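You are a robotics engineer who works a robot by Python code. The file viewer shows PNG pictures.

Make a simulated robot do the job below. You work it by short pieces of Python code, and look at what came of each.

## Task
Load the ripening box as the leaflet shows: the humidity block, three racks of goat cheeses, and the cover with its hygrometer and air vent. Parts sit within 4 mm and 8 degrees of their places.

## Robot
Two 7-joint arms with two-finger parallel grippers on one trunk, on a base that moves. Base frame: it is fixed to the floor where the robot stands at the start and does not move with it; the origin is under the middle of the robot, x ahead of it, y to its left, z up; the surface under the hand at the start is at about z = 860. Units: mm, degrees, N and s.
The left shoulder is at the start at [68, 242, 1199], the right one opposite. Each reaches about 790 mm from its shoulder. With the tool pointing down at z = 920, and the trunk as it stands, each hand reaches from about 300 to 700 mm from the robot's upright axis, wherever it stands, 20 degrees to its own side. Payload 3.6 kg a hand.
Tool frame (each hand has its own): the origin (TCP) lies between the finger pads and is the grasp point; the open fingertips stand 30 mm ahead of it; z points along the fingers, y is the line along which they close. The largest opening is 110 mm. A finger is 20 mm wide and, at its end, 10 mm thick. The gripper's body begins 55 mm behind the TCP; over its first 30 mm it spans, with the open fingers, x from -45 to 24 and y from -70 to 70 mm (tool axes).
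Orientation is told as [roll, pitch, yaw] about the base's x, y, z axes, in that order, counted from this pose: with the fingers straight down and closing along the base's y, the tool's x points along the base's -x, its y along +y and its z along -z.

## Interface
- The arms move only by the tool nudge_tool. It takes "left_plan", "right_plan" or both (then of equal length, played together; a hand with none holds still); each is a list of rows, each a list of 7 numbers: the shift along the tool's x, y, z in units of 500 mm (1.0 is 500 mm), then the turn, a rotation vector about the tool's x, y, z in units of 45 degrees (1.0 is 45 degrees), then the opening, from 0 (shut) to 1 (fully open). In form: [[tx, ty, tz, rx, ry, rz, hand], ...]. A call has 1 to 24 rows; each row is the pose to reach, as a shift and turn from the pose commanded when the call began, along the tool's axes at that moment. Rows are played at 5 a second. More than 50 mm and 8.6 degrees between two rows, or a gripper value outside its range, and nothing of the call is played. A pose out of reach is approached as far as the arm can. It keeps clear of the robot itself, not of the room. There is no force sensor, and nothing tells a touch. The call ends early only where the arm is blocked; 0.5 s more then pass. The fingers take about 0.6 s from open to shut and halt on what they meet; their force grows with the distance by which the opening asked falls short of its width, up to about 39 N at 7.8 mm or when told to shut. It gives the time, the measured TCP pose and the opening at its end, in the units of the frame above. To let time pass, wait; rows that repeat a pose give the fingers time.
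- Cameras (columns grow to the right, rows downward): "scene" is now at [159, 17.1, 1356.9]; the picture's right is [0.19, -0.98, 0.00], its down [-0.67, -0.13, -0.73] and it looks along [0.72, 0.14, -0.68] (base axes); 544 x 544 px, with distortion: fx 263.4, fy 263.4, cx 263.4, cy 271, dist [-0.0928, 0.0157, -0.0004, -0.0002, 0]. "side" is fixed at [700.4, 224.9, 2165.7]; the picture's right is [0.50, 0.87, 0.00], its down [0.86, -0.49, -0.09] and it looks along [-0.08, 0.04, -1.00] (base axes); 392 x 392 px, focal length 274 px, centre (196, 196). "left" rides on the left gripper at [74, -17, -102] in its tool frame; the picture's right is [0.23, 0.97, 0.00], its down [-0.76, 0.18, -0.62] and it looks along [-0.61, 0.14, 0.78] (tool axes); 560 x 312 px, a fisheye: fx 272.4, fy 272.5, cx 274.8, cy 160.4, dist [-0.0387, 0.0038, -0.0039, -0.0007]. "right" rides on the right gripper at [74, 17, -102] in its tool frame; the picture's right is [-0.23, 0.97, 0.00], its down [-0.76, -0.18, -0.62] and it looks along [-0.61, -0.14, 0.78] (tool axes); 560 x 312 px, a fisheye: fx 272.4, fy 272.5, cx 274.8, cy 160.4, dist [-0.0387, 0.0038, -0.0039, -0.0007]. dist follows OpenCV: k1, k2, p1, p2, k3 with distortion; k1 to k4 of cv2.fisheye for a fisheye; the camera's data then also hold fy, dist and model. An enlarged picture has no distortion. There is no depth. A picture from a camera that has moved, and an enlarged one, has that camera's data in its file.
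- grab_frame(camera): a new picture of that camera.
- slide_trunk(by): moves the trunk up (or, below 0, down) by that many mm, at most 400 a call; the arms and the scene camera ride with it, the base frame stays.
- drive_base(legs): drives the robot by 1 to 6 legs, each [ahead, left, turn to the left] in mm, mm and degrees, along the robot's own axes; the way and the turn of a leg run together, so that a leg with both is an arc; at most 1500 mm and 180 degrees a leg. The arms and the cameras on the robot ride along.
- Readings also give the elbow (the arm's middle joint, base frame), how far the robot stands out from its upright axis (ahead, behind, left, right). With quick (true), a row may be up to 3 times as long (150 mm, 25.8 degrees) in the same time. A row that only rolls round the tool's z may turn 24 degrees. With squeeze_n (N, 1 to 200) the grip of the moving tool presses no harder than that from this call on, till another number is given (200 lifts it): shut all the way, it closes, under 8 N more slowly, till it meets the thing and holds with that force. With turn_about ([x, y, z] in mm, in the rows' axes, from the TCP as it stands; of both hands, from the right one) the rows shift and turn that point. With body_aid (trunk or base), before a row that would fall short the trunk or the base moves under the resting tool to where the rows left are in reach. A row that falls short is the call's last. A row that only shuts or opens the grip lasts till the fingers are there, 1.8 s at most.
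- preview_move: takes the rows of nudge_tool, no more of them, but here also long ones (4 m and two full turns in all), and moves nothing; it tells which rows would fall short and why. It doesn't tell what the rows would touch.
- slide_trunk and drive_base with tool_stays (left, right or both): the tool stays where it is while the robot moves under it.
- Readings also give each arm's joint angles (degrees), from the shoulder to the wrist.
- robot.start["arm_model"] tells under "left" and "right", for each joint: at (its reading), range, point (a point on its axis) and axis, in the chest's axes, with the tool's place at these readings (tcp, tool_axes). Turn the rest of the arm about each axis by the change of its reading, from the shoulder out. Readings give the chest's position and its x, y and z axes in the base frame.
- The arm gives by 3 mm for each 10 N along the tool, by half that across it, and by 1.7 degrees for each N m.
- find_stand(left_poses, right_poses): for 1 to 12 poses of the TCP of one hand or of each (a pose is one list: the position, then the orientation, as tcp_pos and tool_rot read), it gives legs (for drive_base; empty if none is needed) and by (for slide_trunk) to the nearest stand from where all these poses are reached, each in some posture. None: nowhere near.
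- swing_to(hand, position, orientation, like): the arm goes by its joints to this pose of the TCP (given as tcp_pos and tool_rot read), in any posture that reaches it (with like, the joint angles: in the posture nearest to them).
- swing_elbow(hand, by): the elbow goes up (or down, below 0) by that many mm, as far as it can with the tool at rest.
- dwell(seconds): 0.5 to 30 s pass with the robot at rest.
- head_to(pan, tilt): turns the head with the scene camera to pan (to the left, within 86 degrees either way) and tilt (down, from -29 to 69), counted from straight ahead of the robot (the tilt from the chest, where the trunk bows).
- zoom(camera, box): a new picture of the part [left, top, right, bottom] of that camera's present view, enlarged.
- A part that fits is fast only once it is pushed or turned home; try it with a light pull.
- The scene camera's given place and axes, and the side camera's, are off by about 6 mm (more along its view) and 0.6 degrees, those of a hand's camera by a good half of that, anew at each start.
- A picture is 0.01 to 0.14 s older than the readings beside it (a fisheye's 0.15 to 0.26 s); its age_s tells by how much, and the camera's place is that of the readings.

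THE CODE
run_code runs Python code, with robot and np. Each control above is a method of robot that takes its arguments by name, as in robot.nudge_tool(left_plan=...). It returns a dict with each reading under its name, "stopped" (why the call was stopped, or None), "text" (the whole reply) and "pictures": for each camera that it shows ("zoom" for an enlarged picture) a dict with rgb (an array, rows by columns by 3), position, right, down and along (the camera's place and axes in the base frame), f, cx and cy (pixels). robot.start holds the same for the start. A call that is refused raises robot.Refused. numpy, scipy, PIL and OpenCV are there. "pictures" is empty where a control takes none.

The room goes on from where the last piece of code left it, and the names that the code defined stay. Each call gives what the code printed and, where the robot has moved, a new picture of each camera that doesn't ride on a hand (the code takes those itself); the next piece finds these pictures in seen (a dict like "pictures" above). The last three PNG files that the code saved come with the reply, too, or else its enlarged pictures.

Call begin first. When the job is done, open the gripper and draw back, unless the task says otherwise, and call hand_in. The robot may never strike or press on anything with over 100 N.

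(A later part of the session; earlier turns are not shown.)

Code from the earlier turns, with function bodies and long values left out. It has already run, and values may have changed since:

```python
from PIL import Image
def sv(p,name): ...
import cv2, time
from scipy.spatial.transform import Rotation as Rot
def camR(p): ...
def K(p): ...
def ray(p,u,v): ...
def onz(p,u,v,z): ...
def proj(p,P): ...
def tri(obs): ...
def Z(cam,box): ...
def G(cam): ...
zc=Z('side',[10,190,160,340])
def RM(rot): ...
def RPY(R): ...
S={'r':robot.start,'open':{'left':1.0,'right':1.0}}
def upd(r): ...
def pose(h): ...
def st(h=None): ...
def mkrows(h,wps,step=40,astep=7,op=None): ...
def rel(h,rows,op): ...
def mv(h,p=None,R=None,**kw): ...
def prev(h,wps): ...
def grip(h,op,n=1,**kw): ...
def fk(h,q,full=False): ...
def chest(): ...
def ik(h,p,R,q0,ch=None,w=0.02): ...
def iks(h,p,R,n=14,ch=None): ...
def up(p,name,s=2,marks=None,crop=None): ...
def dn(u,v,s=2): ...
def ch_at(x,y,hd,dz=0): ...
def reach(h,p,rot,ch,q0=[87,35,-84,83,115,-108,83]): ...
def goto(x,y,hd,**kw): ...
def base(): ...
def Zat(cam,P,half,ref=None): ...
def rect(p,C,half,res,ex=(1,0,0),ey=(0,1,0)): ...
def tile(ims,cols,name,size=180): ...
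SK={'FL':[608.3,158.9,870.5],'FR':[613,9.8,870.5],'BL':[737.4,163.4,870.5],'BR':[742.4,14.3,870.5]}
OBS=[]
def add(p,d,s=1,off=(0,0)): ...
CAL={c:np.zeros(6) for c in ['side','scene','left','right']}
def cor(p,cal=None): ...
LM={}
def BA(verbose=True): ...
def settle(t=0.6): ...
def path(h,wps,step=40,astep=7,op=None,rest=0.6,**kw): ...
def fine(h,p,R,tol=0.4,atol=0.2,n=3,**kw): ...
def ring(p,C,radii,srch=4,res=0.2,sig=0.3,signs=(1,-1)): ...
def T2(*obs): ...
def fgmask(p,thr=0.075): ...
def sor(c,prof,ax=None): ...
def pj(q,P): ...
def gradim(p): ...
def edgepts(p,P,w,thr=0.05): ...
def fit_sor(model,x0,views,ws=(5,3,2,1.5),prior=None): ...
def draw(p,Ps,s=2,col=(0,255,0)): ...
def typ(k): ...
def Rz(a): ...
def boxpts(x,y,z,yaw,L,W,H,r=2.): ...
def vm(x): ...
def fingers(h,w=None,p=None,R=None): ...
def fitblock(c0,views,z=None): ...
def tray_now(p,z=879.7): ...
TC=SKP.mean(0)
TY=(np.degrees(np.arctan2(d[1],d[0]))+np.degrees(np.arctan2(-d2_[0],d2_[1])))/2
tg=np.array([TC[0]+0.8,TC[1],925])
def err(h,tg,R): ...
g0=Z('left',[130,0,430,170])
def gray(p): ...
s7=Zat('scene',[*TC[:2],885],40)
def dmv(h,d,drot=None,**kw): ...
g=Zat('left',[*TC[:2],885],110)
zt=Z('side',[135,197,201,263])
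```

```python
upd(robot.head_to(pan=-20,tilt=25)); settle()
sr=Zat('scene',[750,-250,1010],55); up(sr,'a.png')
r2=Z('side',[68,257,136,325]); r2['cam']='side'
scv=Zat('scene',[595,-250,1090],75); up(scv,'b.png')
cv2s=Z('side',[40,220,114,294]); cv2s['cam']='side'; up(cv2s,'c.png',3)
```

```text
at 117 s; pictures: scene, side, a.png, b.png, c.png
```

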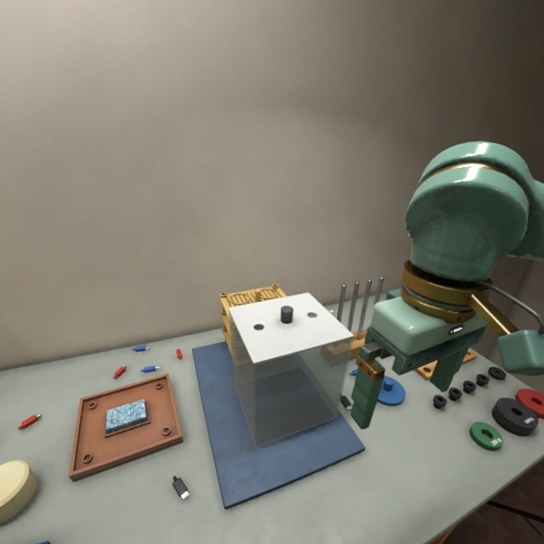

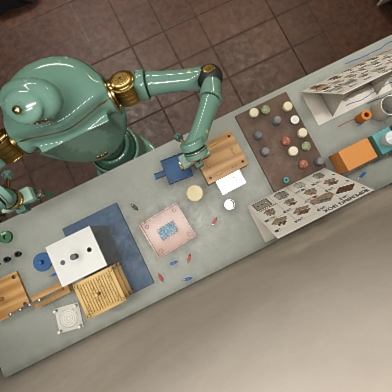

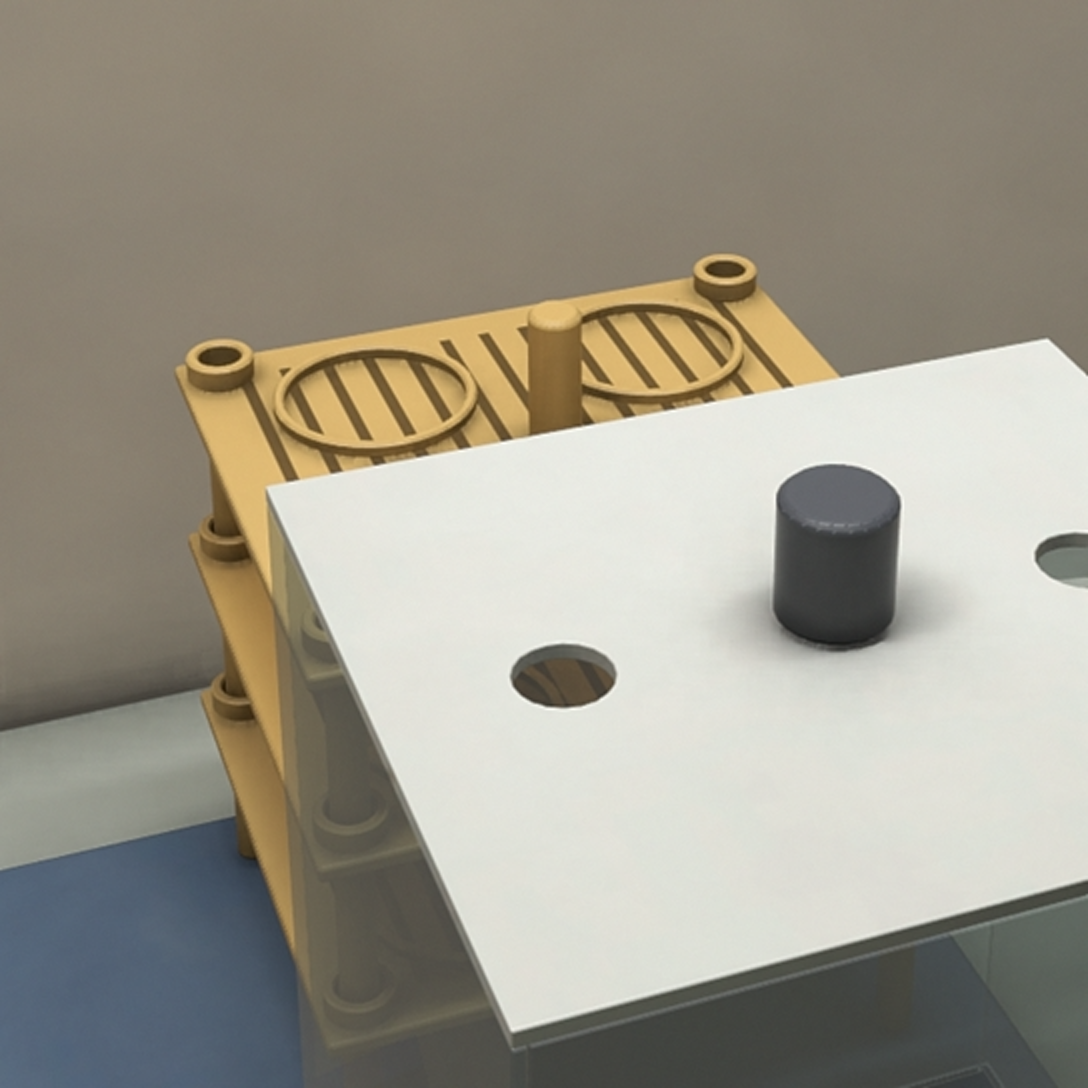

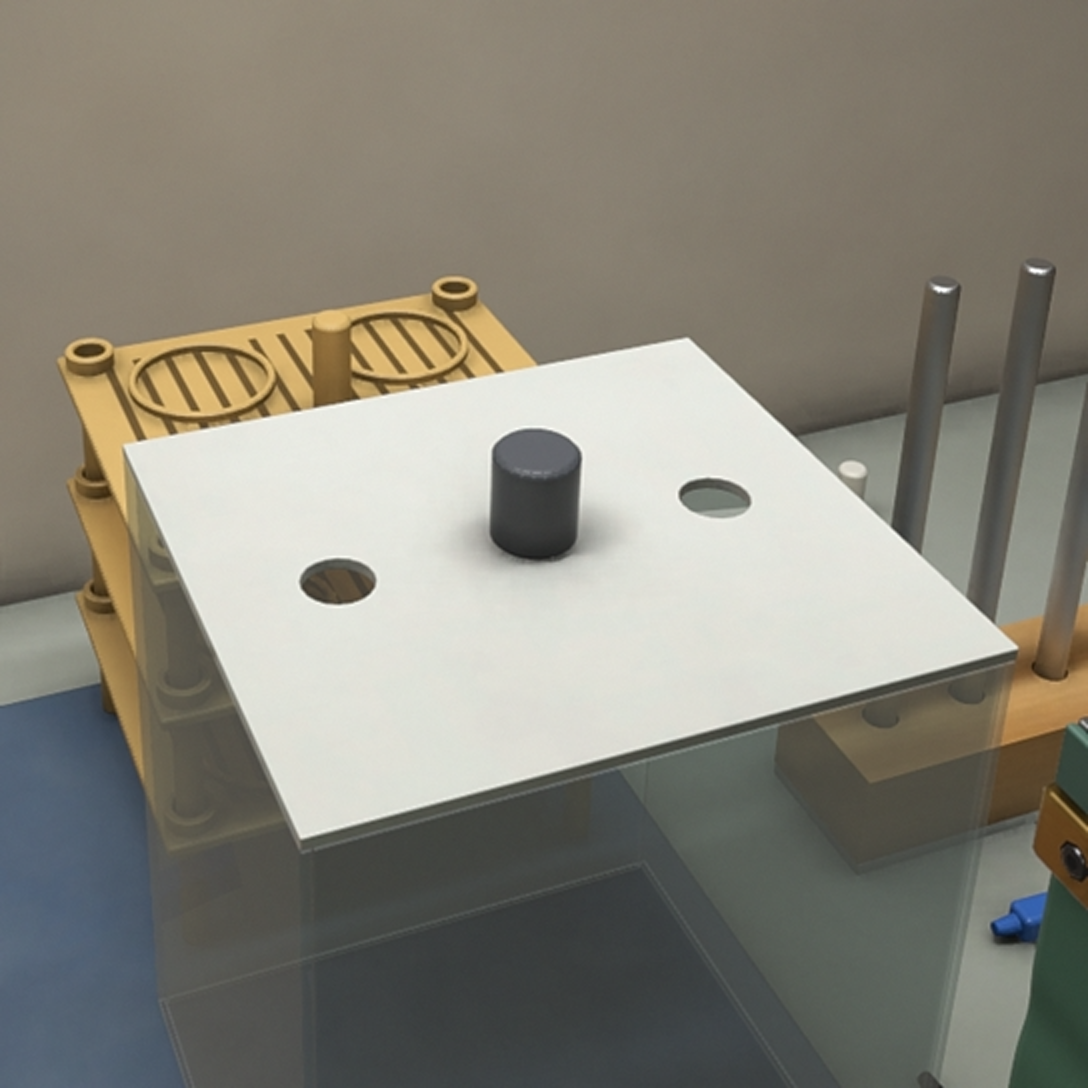

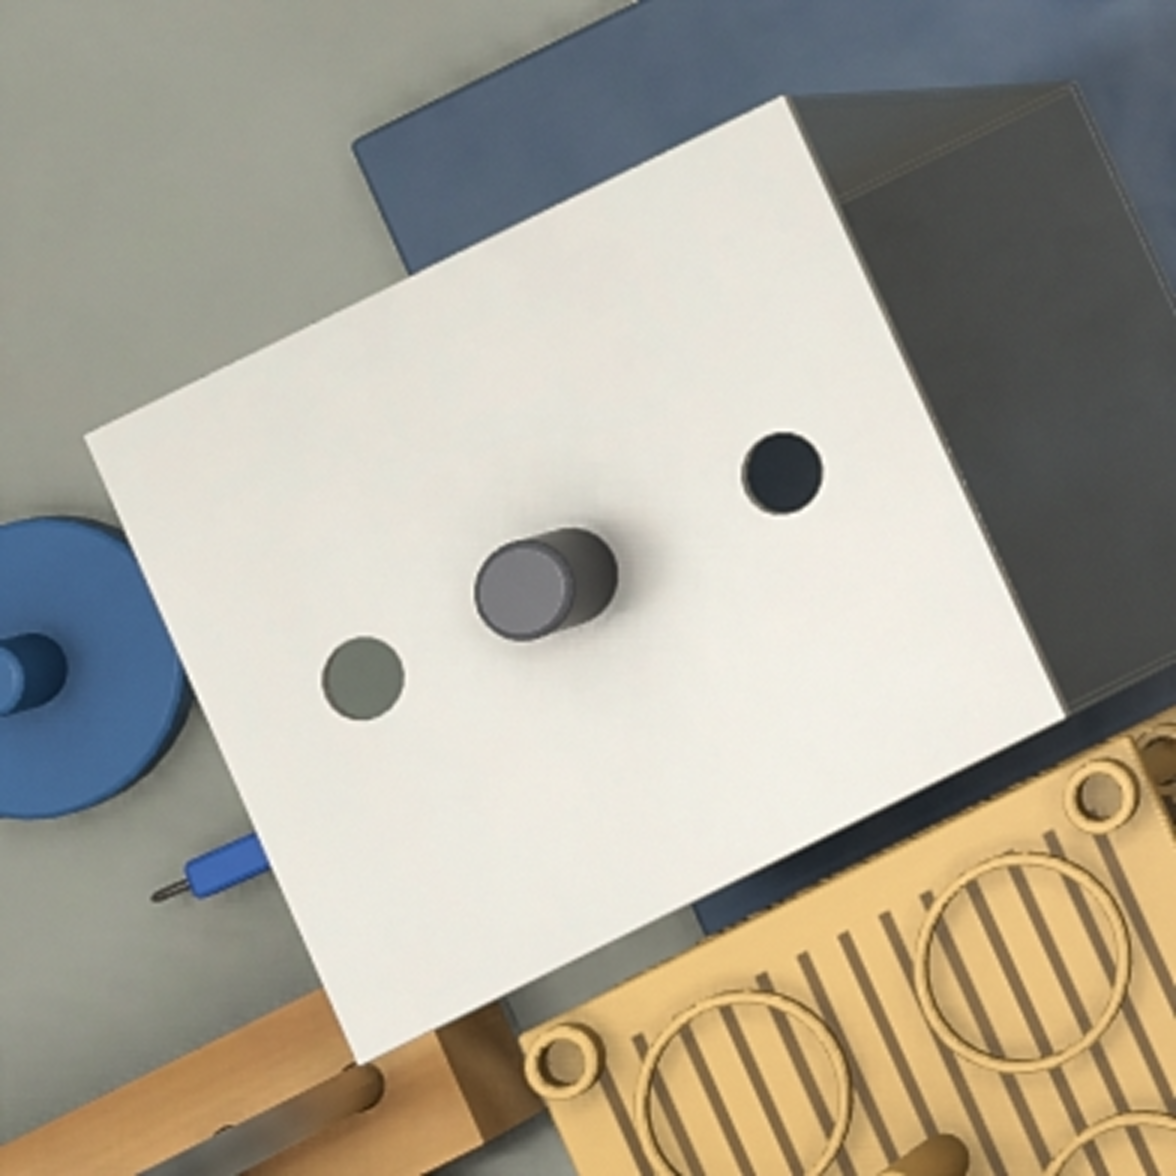

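```python
add(scv,dict(vFL=(302,839),vFR=(1018,651),vBL=(124,444),vBR=(689,337),hL=(338,581),hR=(715,498)),2)
add(cv2s,dict(vFL=(783,95),vFR=(84,436),vBL=(1064,716),vBR=(360,1065),hL=(782,473),hR=(363,678)),3)
add(sr,dict(rBL=(220,356),rBR=(725,270),post=(555,316)),2)
add(r2,dict(rBL=(944,738),rBR=(356,1032),post=(481,665)),3)
BA(); print()
zs=(LM['rBL'][2]+LM['rBR'][2])/2
RS={k:onz(cor(r2),*dn(*v,3),zs) for k,v in dict(FL=(713,227),FR=(127,516),BL=(944,738),BR=(356,1032)).items()}; print(RS)
RR={k:onz(cor(r2),*dn(*v,3),zs-2) for k,v in dict(FL=(629,407),FR=(325,558),BL=(757,689),BR=(452,842)).items()}; print(RR)
def cy(P):
    P=np.array([P[k] for k in SK]) if isinstance(P,dict) else np.array(P)
    d=(P[2]-P[0])+(P[3]-P[1]); e=(P[0]-P[1])+(P[2]-P[3])
    return P.mean(0),round(float(np.degrees(np.arctan2(d[1],d[0]))+np.degrees(np.arctan2(-e[0],e[1])))/2,2),round(float(np.linalg.norm(d)/2),1),round(float(np.linalg.norm(e)/2),1)
print(cy(RS),cy(RR),cy(LM),cy({k:LM['v'+k] for k in SK}))
print('deck corners',[onz(cor(r2),*dn(*v,3),zs-5) for v in [(745,159),(80,488),(1012,753),(344,1086)]])
for n,(u,v) in dict(s2=(222,532),s3=(235,692),foot=(246,856)).items():
    q=cor(sr); d=ray(q,*dn(u,v)); t=(RS['BL'][:2]-q['position'][:2])@d[:2]/(d[:2]@d[:2]); print(n,q['position']+t*d)
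print('rod',T2((scv,943,285,2),(zc,76,288,1)))
```

```text
scene 12 mean [0.1 0.2] rms 0.47 max 1.15 fBL
side 12 mean [-0.  0.] rms 0.37 max 0.95 fFL
left 11 mean [-0.2 -0.1] rms 0.48 max 1.14 cBR
left 9 mean [0.3 0.3] rms 0.85 max 2.08 cBL
left 12 mean [-0.2 -0.1] rms 0.56 max 1.44 fBL
left 12 mean [0.3 0.2] rms 0.65 max 1.74 cFR
scene 4 mean [-0.1 -0.3] rms 0.23 max 0.46 BR
scene 3 mean [-0.2  0.1] rms 0.34 max 0.53 bFL
side 3 mean [ 0.1 -0.1] rms 0.42 max 0.62 hyg
left 1 mean [ 0.5 -0.8] rms 0.68 max 0.83 vent
left 1 mean [-1.2  0.3] rms 0.87 max 1.21 hyg
scene 1 mean [ 0.2 -0.9] rms 0.64 max 0.88 vent
scene 6 mean [-0.1  0. ] rms 0.12 max 0.35 vBR
side 6 mean [-0.1  0. ] rms 0.11 max 0.34 vBR
scene 3 mean [ 0.1 -0. ] rms 0.14 max 0.31 post
side 3 mean [ 0.1 -0. ] rms 0.13 max 0.3 post
{'side': array([ -4.15,   0.74, -12.1 ,  -0.17,   0.03,   0.05]), 'scene': array([ 1.3 , -3.55, -7.  ,  0.48,  0.58,  0.2 ]), 'left': array([ 0.45,  1.3 ,  0.66, -0.23, -0.16,  0.18]), 'right': array([-0., -0., -0., -0.,  0.,  0.])}
BL [741.1 156.4 879.8]; BR [745.6   6.7 879.9]; FL [611.3 152.4 879.5]; FR [615.8   2.8 879.9]; bFL [375.9 917.6 873.4]; cBL [768.5 184.8 881.8]; cBR [774.6 -19.7 882.3]; cFL [582.9 179.1 882.6]; cFR [589.4 -25.8 881.7]; fBL [707.8 126.3 878. ]; fBR [710.9  35.7 877.9]; fFL [646.4 124.1 878.7]; fFR [650.2  33.3 877.3]; hL [ 595.8 -198.  1097.1]; hR [ 588.5 -309.9 1096.9]; hyg [521.1 870.9 896.5]; post [ 762.5 -266.2 1075.9]; rBL [ 832.3 -195.2 1043.9]; rBR [ 822.8 -344.9 1043.4]; vBL [ 681.5 -165.8 1097.5]; vBR [ 669.8 -353.2 1097.1]; vFL [ 514.5 -154.9 1096.9]; vFR [ 502.7 -342.7 1095.8]; vent [750.6 682.4 896. ]; 
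{'FL': array([ 703. , -186.6, 1043.6]), 'FR': array([ 693.3, -336.5, 1043.6]), 'BL': array([ 832.4, -195.3, 1043.6]), 'BR': array([ 822.8, -344.8, 1043.6])}
{'FL': array([ 729.7, -224. , 1041.6]), 'FR': array([ 724.8, -301.9, 1041.6]), 'BL': array([ 801.2, -228.5, 1041.6]), 'BR': array([ 796.4, -306.4, 1041.6])}
(array([ 762.9, -265.8, 1043.6]), -3.71, 129.7, 150.0) (array([ 763. , -265.2, 1041.6]), -3.59, 71.7, 78.0) (array([678.5,  79.6, 879.8]), 1.73, 129.9, 149.7) (array([ 592.1, -254.2, 1096.8]), -3.63, 167.4, 187.9)
deck corners [array([ 692.9, -174.4, 1038.6]), array([ 682.1, -345.6, 1038.6]), array([ 843.8, -185. , 1038.6]), array([ 832.7, -355.3, 1038.6])]
s2 [ 833.1 -192.4  986.9]
s3 [ 833.  -192.8  931.4]
foot [ 833.  -192.5  870.8]
rod (array([ 668.8, -455.8, 1095. ]), [0.7, 0.7])
at 117 s; pictures: none, as the robot has not moved
```

```python
def armpts(h,q,ch):
    p,R,pts=fk(h,q,True); W=lambda x:ch[1]@x+ch[0]
    return W(pts[1]),W(pts[3]),W(pts[5])
def boxd(P,c,half,yaw): 
    L=np.abs((P-c)@Rz(yaw))-half; return np.linalg.norm(np.maximum(L,0),axis=1)
def clear(h,q,ch):
    s,e,w=armpts(h,q,ch); P=np.vstack([np.linspace(s,e,12),np.linspace(e,w,25)])
    return round(float(min(boxd(P,np.array([592,-254,984]),np.array([84,94,113]),-3.6).min(),boxd(P,np.array([592,-254,1110]),np.array([12,12,16]),0).min())))
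for dz in (0,100):
  for st_ in [(72,0,-3),(72,0,15),(80,120,-3),(80,120,15),(65,-120,15)]:
    ch=ch_at(*st_,dz); ch=(ch[0]-Rz(st_[2])@[4.2,0,0],ch[1])
    for fam,q0 in [('+',[103,26,-110,81,-108,88,-152]),('-',[87,28,-85,81,115,-108,87])]:
        out=[]
        for p,y in [([763,-266,961],-50),([763,-266,1160],-50),([678,80,963],-45),([678,80,1160],-45)]:
            q,e=ik('right',p,[0,0,y],q0,ch); out.append((round(float(e)),clear('right',q,ch)))
            if p[2]==961: qq=q
        print(dz,st_,fam,out,qq)
```

```text
0 (72, 0, -3) + [(25, 35), (37, 178), (29, 121), (41, 215)] [  94.4    4.2 -101.6   11.3 -108.3   95.2 -154.8]
0 (72, 0, -3) - [(25, 35), (37, 178), (29, 120), (41, 215)] [ 91.7   4.  -72.5  11.3 102.  -99.1  84.2]
0 (72, 0, 15) + [(0, 64), (0, 189), (0, 100), (0, 206)] [  98.6   44.1 -103.5   51.2 -110.5   96.3 -137.9]
0 (72, 0, 15) - [(0, 47), (0, 166), (0, 65), (0, 184)] [  83.3   43.3  -68.3   51.2  111.5 -112.8  107.6]
0 (80, 120, -3) + [(30, 37), (42, 182), (0, 130), (0, 237)] [  94.8   14.8 -106.8   11.3 -101.8   93.1 -164.8]
0 (80, 120, -3) - [(30, 37), (42, 180), (0, 110), (0, 220)] [ 91.6  14.8 -72.7  11.2 102.6 -97.6  72.8]
0 (80, 120, 15) + [(0, 47), (4, 193), (0, 109), (0, 212)] [  97.6   51.5 -103.5   41.6 -109.4   97.2 -155.2]
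0 (80, 120, 15) - [(0, 21), (0, 159), (0, 82), (0, 202)] [  79.6   49.5  -56.9   41.6  105.9 -114.5   90.9]
0 (65, -120, 15) + [(0, 68), (0, 191), (27, 103), (39, 198)] [  98.1   29.4 -103.6   45.8 -109.6   96.7 -128.8]
0 (65, -120, 15) - [(0, 51), (0, 166), (27, 103), (39, 197)] [  85.4   28.7  -69.4   45.8  109.3 -113.2  116.9]
100 (72, 0, -3) + [(37, 55), (25, 209), (40, 147), (30, 252)] [  85.5    4.1 -104.9   11.2 -100.6   80.4 -148.7]
100 (72, 0, -3) - [(37, 55), (25, 209), (40, 147), (30, 251)] [ 82.5   4.  -72.2  11.2  94.5 -84.5  78.4]
100 (72, 0, 15) + [(0, 77), (0, 226), (0, 138), (0, 255)] [  85.6   38.6  -99.6   40.3 -107.6   85.  -138.2]
100 (72, 0, 15) - [(0, 50), (0, 202), (0, 103), (0, 229)] [  69.3   35.   -50.4   40.3   91.2 -103.8   95.9]
100 (80, 120, -3) + [(42, 55), (31, 210), (0, 175), (0, 268)] [  85.6   14.5 -107.9   11.2  -94.7   78.6 -159. ]
100 (80, 120, -3) - [(42, 55), (31, 210), (0, 166), (0, 236)] [ 82.7  14.6 -76.   11.2 100.1 -82.6  67.1]
100 (80, 120, 15) + [(0, 69), (0, 218), (0, 147), (0, 261)] [  82.8   43.2  -97.1   25.6 -104.    86.4 -158.8]
100 (80, 120, 15) - [(0, 52), (0, 191), (0, 102), (0, 246)] [  69.4   38.6  -35.    25.5   80.2 -101.7   74.7]
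100 (65, -120, 15) + [(0, 78), (0, 232), (38, 133), (27, 241)] [  86.    23.2 -100.4   32.8 -108.4   86.6 -130.7]
100 (65, -120, 15) - [(0, 65), (0, 212), (38, 133), (27, 241)] [  73.6   20.4  -52.4   32.8   86.5 -103.   103.4]
at 117 s; pictures: none, as the robot has not moved
```

```python
upd(robot.slide_trunk(by=100)); goto(72,0,15); settle(); st()
print(prev('right',[([520,0,1240],[0,0,0]),([650,70,1020],[0,0,0])]))
```

```text
left [401.2, 448.4, 1221.1] [-0.1, 0.0, 18.0] w 93.6 j [112.0, 68.2, -91.9, 108.4, 147.0, -127.7, 89.9] el [136.9, 544.9, 1347.4]
right [442.2, -168.2, 1268.2] [0.1, 0.2, 14.8] w 110.1 j [116.8, 63.5, -79.3, 133.2, -108.5, 132.4, -153.8] el [414.1, -442.2, 1370.5]
 base [95.6, -3.8, 14.9] chest [120.6, 5.1, 1301.1] trunk [-415.0, 348.0] t 121.2 stopped None
every row is in reach
at 121 s; pictures: scene, side
```

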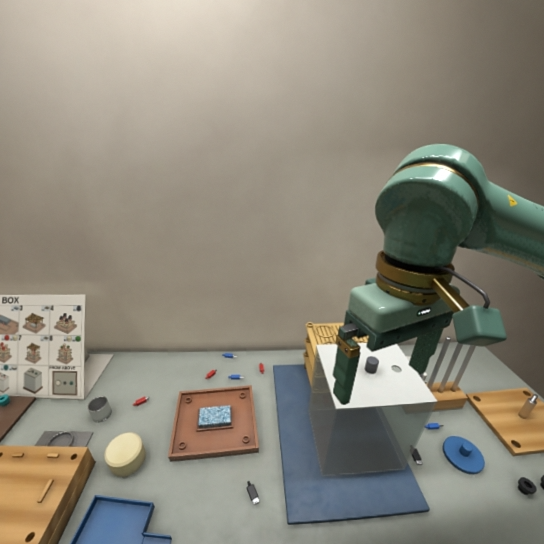

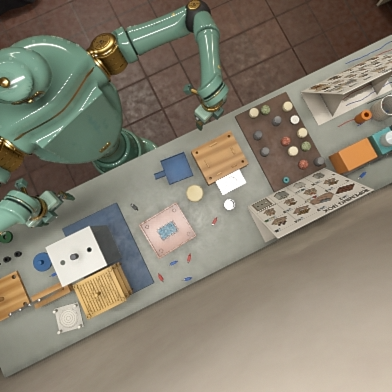

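```python
def base(): return np.array(S['r']['robot x, y, heading'],float)
upd(robot.head_to(pan=-15,tilt=55)); settle(); dd=G('scene'); up(dd,'b.png',1)
RV=[]
path('right',[([520,0,1240],[0,0,0]),([650,70,1020],[0,0,0])]); st('right'); RV.append(Zat('right',TC,150))
for p,rot in [([665,60,990],[0,0,-50]),([640,80,1030],[0,-20,25]),([660,80,1000],[12,0,55])]:
    t=prev('right',[(p,rot)]); print(t)
    if 'every row' in t:
        mv('right',p,rot); RV.append(Zat('right',TC,150)); st('right')
ims=[]
for p in RV:
    for k in SK:
        X,uv,vis=ring(cor(p),LM[k],(6.4,9.0),srch=8); ims.append(vis); print(k,(X-LM[k])[:2],end=' | ')
    print()
tile(ims,8,'a.png',150)
```

```text
right [647.6, 69.9, 1019.3] [-0.1, -0.3, 0.0] w 110.1 j [85.8, 12.2, -93.6, 63.7, -124.8, 98.1, -143.2] el [507.7, -181.3, 1252.3]
 base [95.6, -3.8, 14.9] chest [119.9, 5.9, 1300.6] trunk [-415.0, 348.0] t 126.7 stopped None
every row is in reach
right [665.6, 61.9, 991.4] [-0.1, 0.2, -49.9] w 110.1 j [79.6, 10.7, -87.1, 56.1, -132.0, 99.0, -99.7] el [500.8, -174.5, 1226.8]
 base [95.6, -3.8, 14.9] chest [120.6, 5.3, 1300.6] trunk [-415.0, 348.0] t 129.5 stopped None
every row is in reach
right [640.9, 78.6, 1029.0] [0.1, -20.1, 24.9] w 110.1 j [86.9, 20.4, -97.3, 86.5, -137.3, 82.5, -141.9] el [511.8, -223.7, 1261.8]
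 base [95.6, -3.8, 14.9] chest [120.5, 5.3, 1301.1] trunk [-415.0, 348.0] t 132.9 stopped None
right hand would fall short: row 2 (row 2: joint 7 at its end (1 is at the shoulder); short by 16.0 mm and 18.0 degrees; another posture of the arm reaches the last pose; with body_aid the robot looks for a place from which the rows are in reach)
FL [-2.8 -2.2] | FR [-2.8 -1.8] | BL [-2.8 -1.8] | BR [-2.8 -2.2] | 
FL [-4.2  1.2] | FR [-4.6  2.4] | BL [-5.4  1. ] | BR [-5.6  2. ] | 
FL [-2.2 -2.6] | FR [-2.4 -1.4] | BL [-2.6 -2.6] | BR [-3.2 -1.8] |
at 133 s; pictures: scene, side, b.png, a.png
```

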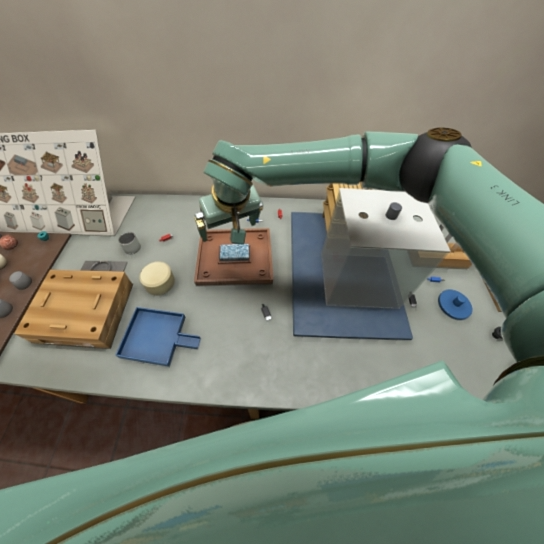

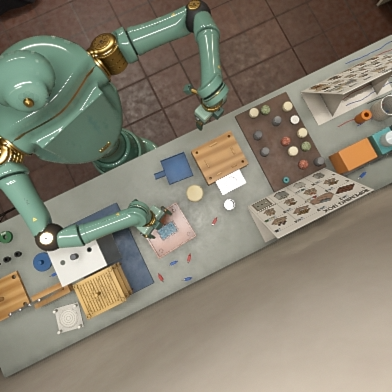

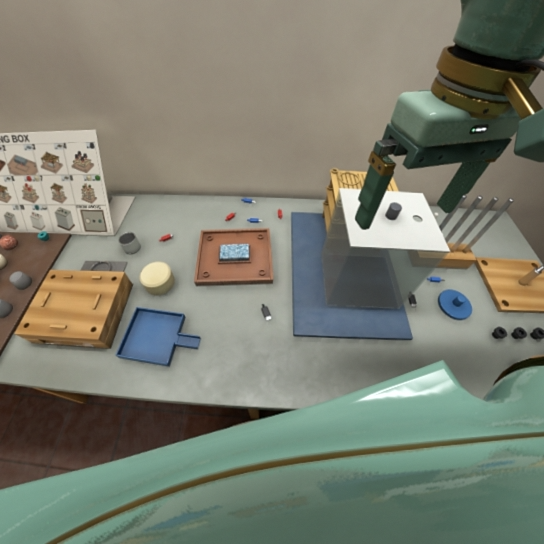

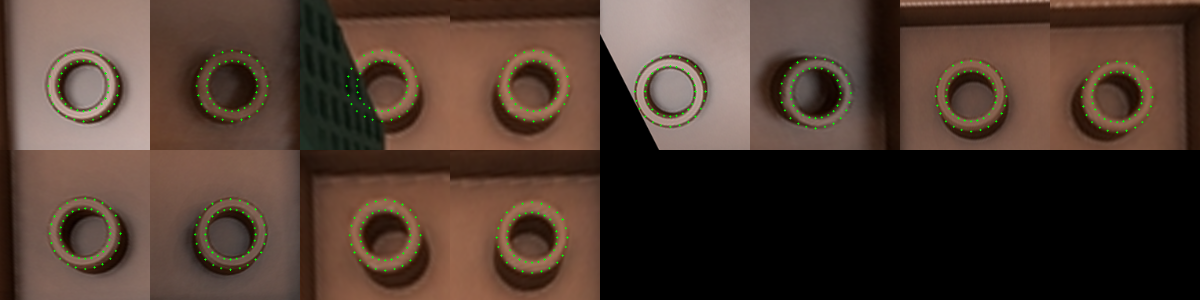

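```python
for p in RV:
    for k in SK: OBS.append((p,k,ring(cor(p),LM[k],(6.4,9.0),srch=8)[1]))
BA(False); 
with np.printoptions(precision=2): print(CAL)
wp=[([660,60,1190],[0,0,-20]),([763,-266,1180],[0,0,-48.7])]
print(prev('right',wp)); path('right',wp); st('right')
R1=Zat('right',[763,-266,1040],150); up(R1,'b.png')
ims=[]
for k in SK:
    X,uv,vis=ring(cor(R1),RS[k],(6.4,9.0),srch=5); ims.append(vis); print(k,(X-RS[k])[:2],end=' | ')
tile(ims,4,'a.png',150)
```

```text
{'side': array([ -4.53,   0.79, -11.92,  -0.16,   0.05,   0.06]), 'scene': array([ 0.85, -3.79, -6.98,  0.46,  0.6 ,  0.19]), 'left': array([ 0.64,  1.37,  0.7 , -0.2 , -0.19,  0.18]), 'right': array([ 3.89,  4.12,  1.26,  0.36, -0.2 , -0.18])}
every row is in reach
right [762.7, -263.4, 1181.4] [-0.2, -0.1, -48.6] w 110.1 j [106.9, 42.9, -101.4, 50.9, -119.8, 115.7, -147.6] el [486.5, -347.2, 1348.6]
 base [95.6, -3.8, 14.9] chest [121.3, 5.8, 1295.9] trunk [-410.0, 353.0] t 137.3 stopped None
FL [ 0.  -0.8] | FR [-0.4 -1. ] | BL [ 0.4 -0.6] | BR [ 0.  -0.8] |
at 137 s; pictures: scene, side, b.png, a.png
```

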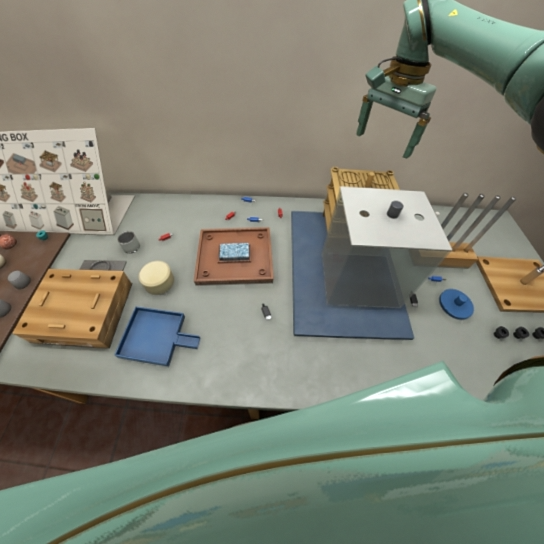

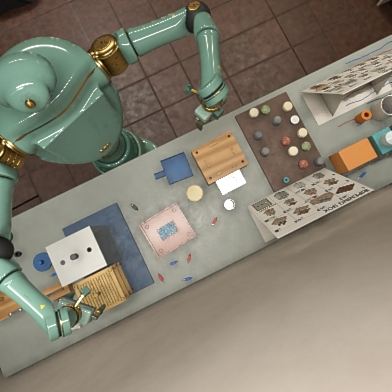

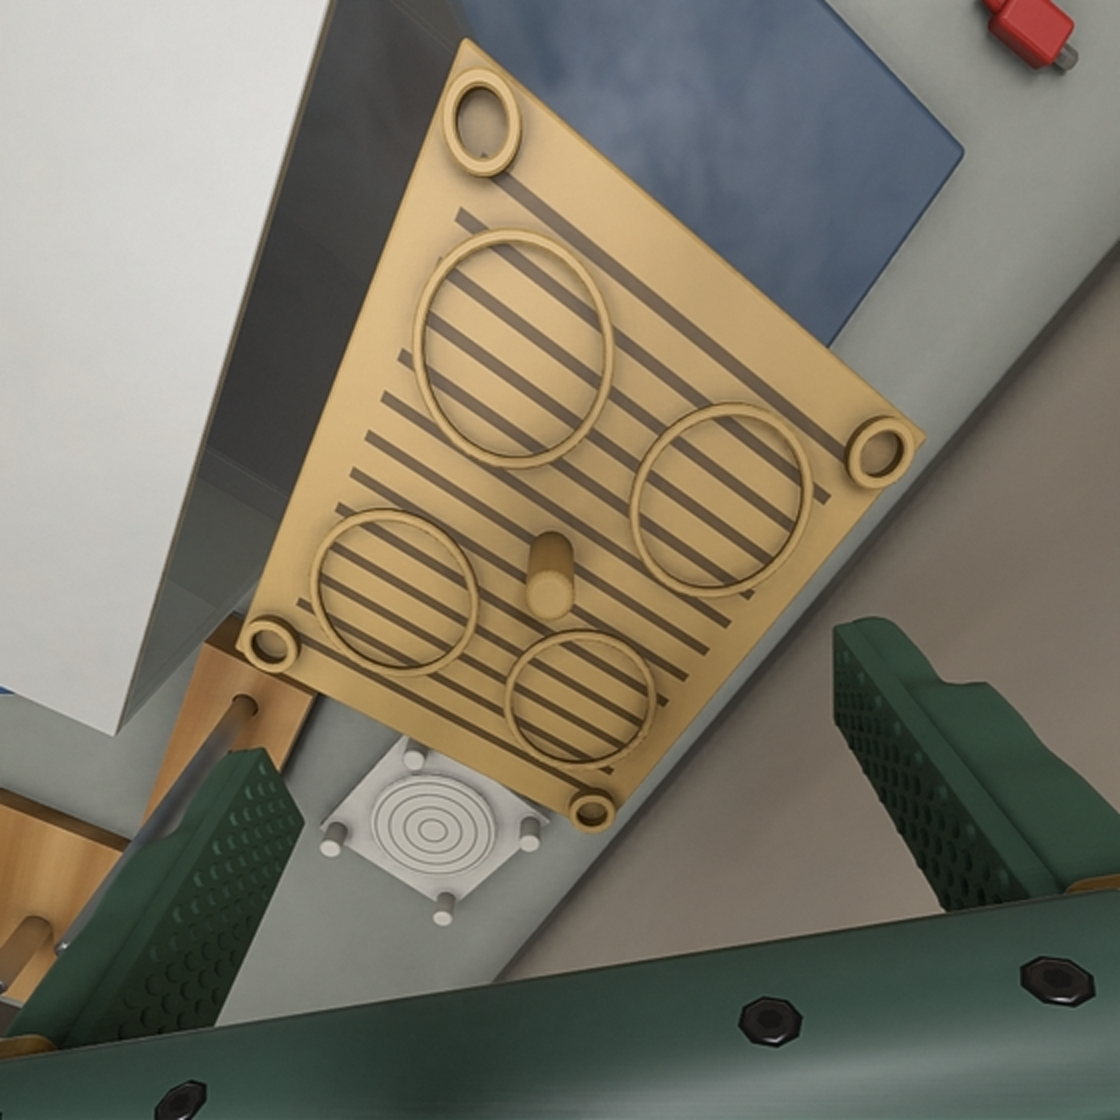

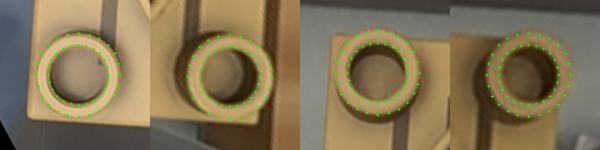

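```python
SKL=np.array([[-65,75],[-65,-75],[65,75],[65,-75]],float); RGL=np.array([[-36,39],[-36,-39],[36,39],[36,-39]],float)
def rackpts(c,R):  # c = centre of the deck's top face
    return c+np.c_[SKL,np.full(4,5.1)]@R.T, c+np.c_[RGL,np.full(4,3.)]@R.T
def postm(c,R): return sor(c,[(0,6),(36,6),(38,4.5)],R)
def legs(c,R): return [sor(c+R@[x,y,0],[(-56,3.5),(-55,4.5),(-4,4.5)],R) for x,y in SKL]
def rackdraw(c,R):
    s,g=rackpts(c,R); return [sor(p,[(0,9),(0.01,9)],R) for p in s]+[sor(p,[(0,28),(0.01,28)],R) for p in g]+[postm(c,R)]+legs(c,R)
rc=np.array([762.9,-266.2,1038.5]); rR=Rz(-3.7); gy=-48.7
mv('right',[*rc[:2],1125],[0,0,gy],op=0.3,step=20); st('right')
upd(robot.head_to(pan=-35,tilt=35)); settle()
g=Zat('right',rc+[0,0,30],110); s=Zat('scene',rc+[0,0,50],50)
def side2(ps,Ms,name='a.png',size=760): Image.fromarray(np.hstack([cv2.resize(draw(p,Ms),(size,size),interpolation=cv2.INTER_AREA) for p in ps])).save(name)
side2([g,s],rackdraw(rc,rR)[:9]+fingers('right'))
```

```text
right [763.9, -266.3, 1124.2] [0.0, 0.3, -48.6] w 32.8 j [100.0, 44.5, -99.0, 52.8, -118.1, 108.2, -143.2] el [484.5, -354.4, 1314.9]
 base [95.6, -3.8, 14.9] chest [121.3, 5.8, 1295.9] trunk [-410.0, 353.0] t 139.5 stopped None
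at 141 s; pictures: scene, side, a.png
```

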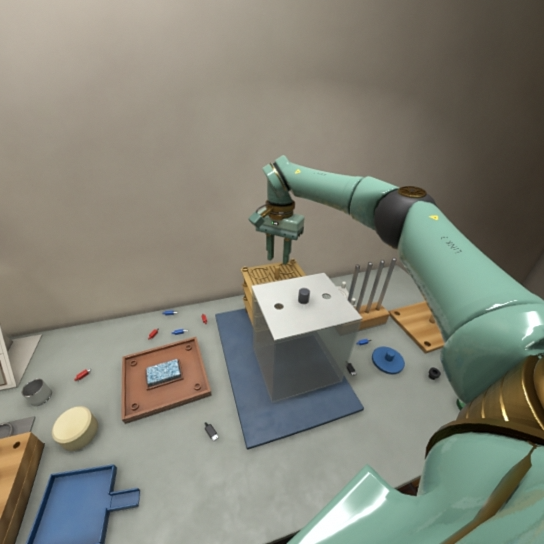

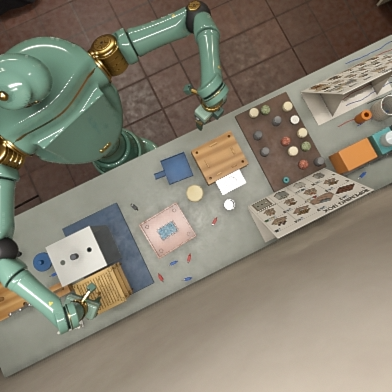

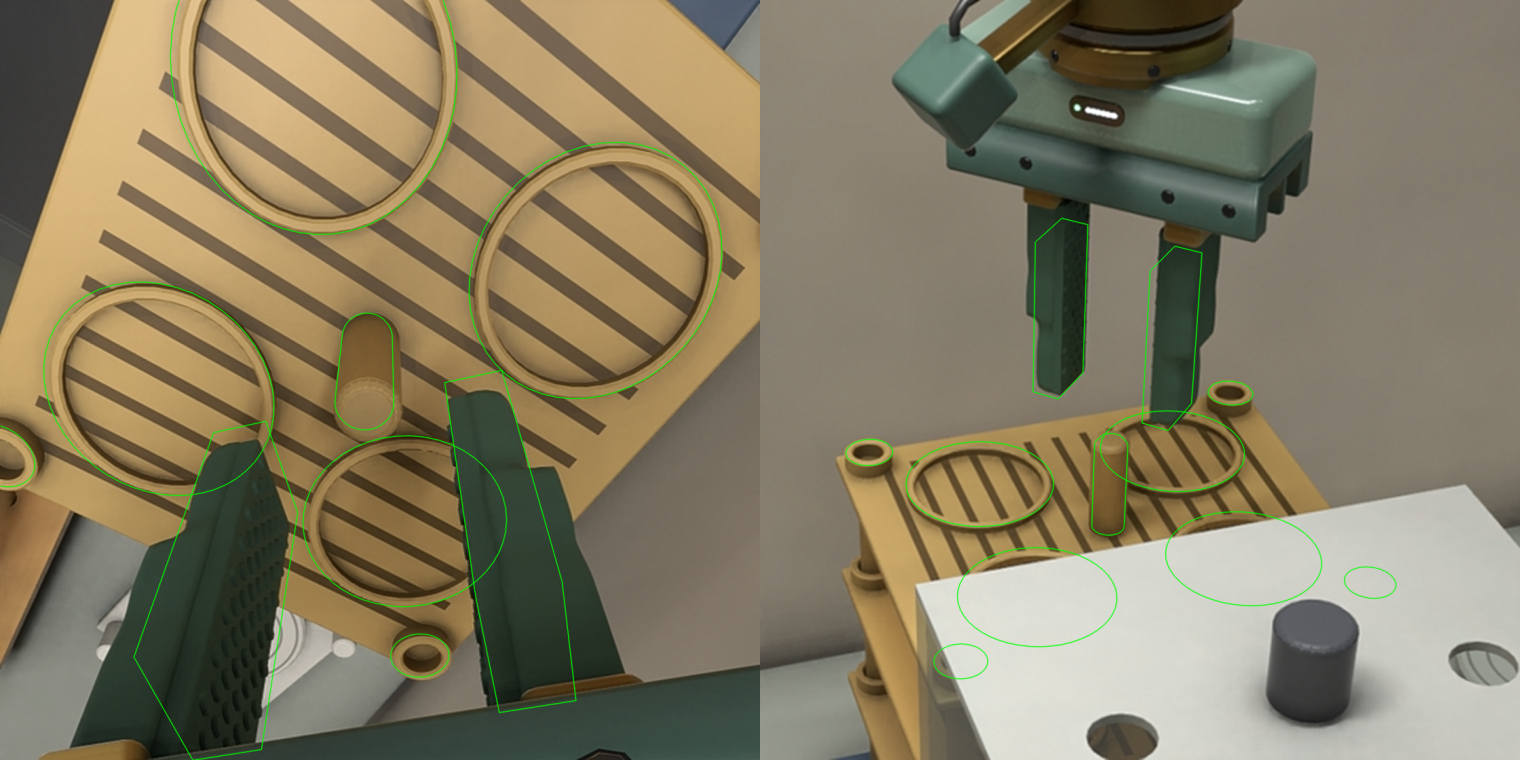

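```python
mv('right',[*rc[:2],1074.5],[0,0,gy],step=12); st('right')
grip('right',0.0,squeeze_n=30); settle(); st('right'); gp=pose('right')
dmv('right',[0,0,20],step=5); st('right')
g=Z('right',[130,0,430,200]); g['cam']='right'; s=Zat('scene',rc+[0,0,20],50)
side2([g,s],rackdraw(rc+[0,0,20],rR)[:9])
```

```text
right [762.4, -266.5, 1074.9] [0.2, -0.1, -48.6] w 32.8 j [94.0, 45.2, -97.3, 54.1, -117.1, 101.3, -139.1] el [485.4, -353.1, 1290.7]
 base [95.6, -3.8, 14.9] chest [121.3, 5.9, 1295.9] trunk [-410.0, 353.0] t 143.3 stopped None
right [762.6, -266.9, 1074.7] [0.1, -0.1, -48.8] w 13.4 j [94.0, 45.1, -97.3, 53.9, -117.1, 101.4, -138.9] el [482.9, -355.3, 1292.1]
 base [95.6, -3.8, 14.9] chest [121.4, 5.8, 1295.9] trunk [-410.0, 353.0] t 145.2 stopped None
right [762.0, -267.6, 1094.6] [0.2, -0.1, -48.8] w 13.4 j [96.5, 45.3, -98.1, 54.4, -117.5, 103.9, -140.0] el [486.1, -355.2, 1302.3]
 base [95.6, -3.8, 14.9] chest [121.5, 5.7, 1295.9] trunk [-410.0, 353.0] t 147.0 stopped None
at 147 s; pictures: scene, side, a.png
```

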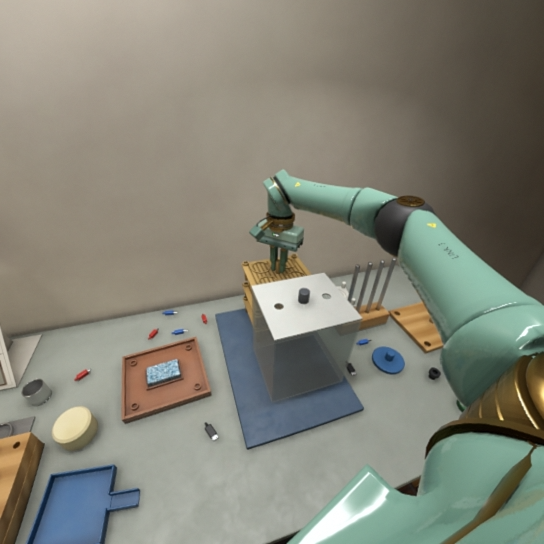

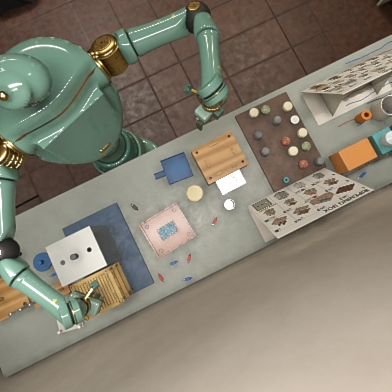

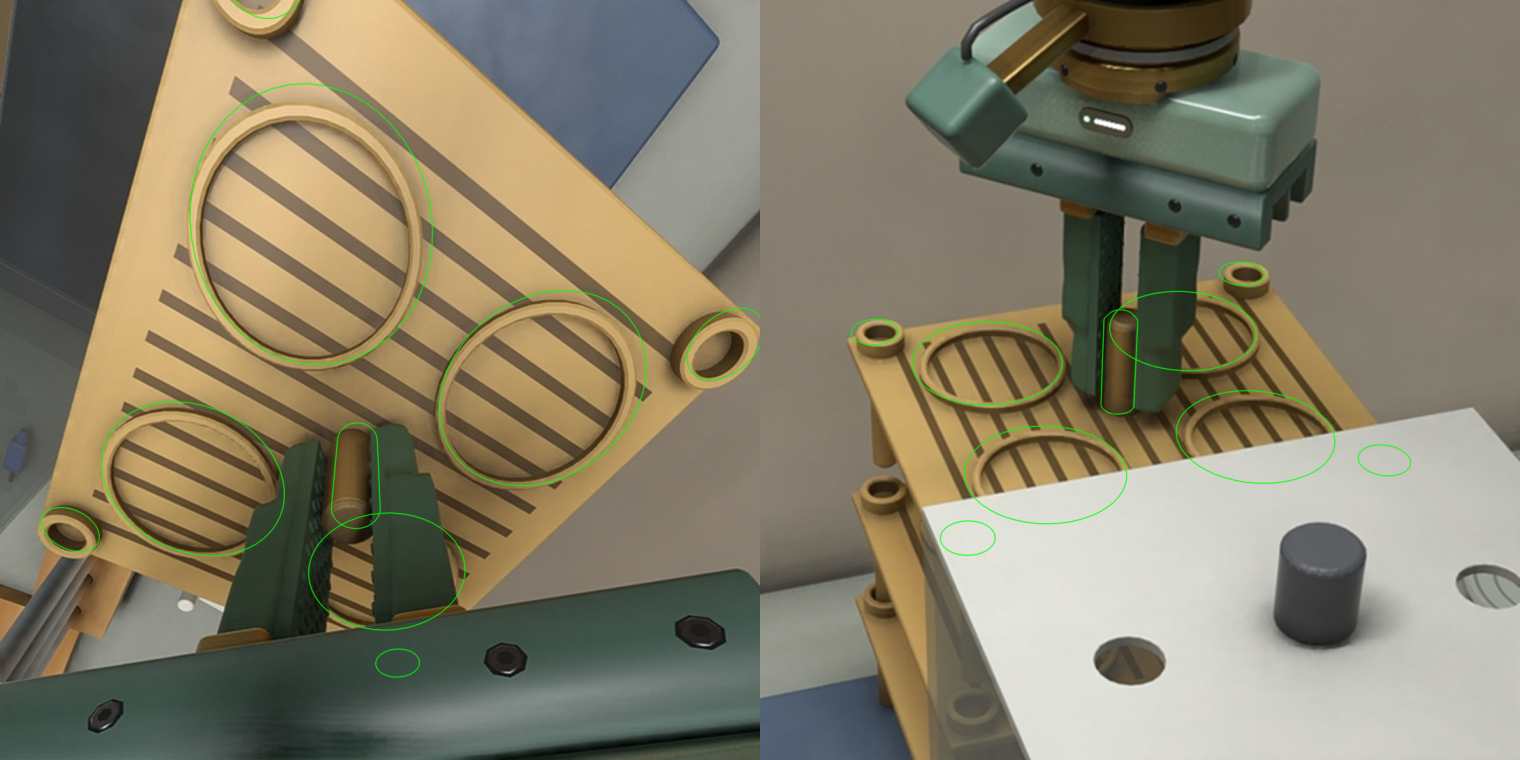

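```python
py=TY-45.1
wp=[([764,-267,1205],[0,0,gy]),([700,0,1205],[0,0,py]),([*TC[:2],1150],[0,0,py]),([*TC[:2],987],[0,0,py])]
print(prev('right',wp))
path('right',wp[:1],step=20); path('right',wp[1:],step=30); st('right')
upd(robot.head_to(pan=-8,tilt=45)); settle()
inh=(gp[1].T@(rc-gp[0]),gp[1].T@rR)
def held(h,inh): a,B=pose(h); return a+B@inh[0],B@inh[1]
c,R=held('right',inh); print(c,Rot.from_matrix(R).as_euler('xyz',degrees=True))
s=Zat('scene',[*TC[:2],920],52); t=Zat('side',[*TC[:2],940],34)
Image.fromarray(draw(s,rackdraw(c,R))).save('a.png'); Image.fromarray(draw(t,rackdraw(c,R),s=3)).save('b.png')
```

```text
every row is in reach
right [677.1, 80.4, 985.7] [-0.3, 0.0, -43.4] w 13.4 j [82.2, 4.2, -92.9, 44.8, -124.1, 95.1, -108.9] el [498.1, -138.7, 1231.9]
 base [95.6, -3.8, 14.9] chest [121.2, 6.0, 1297.8] trunk [-410.0, 353.0] t 154.3 stopped None
[677.1  81.1 949.5] [-0.2  0.4  1.7]
at 156 s; pictures: scene, side, a.png, b.png
```

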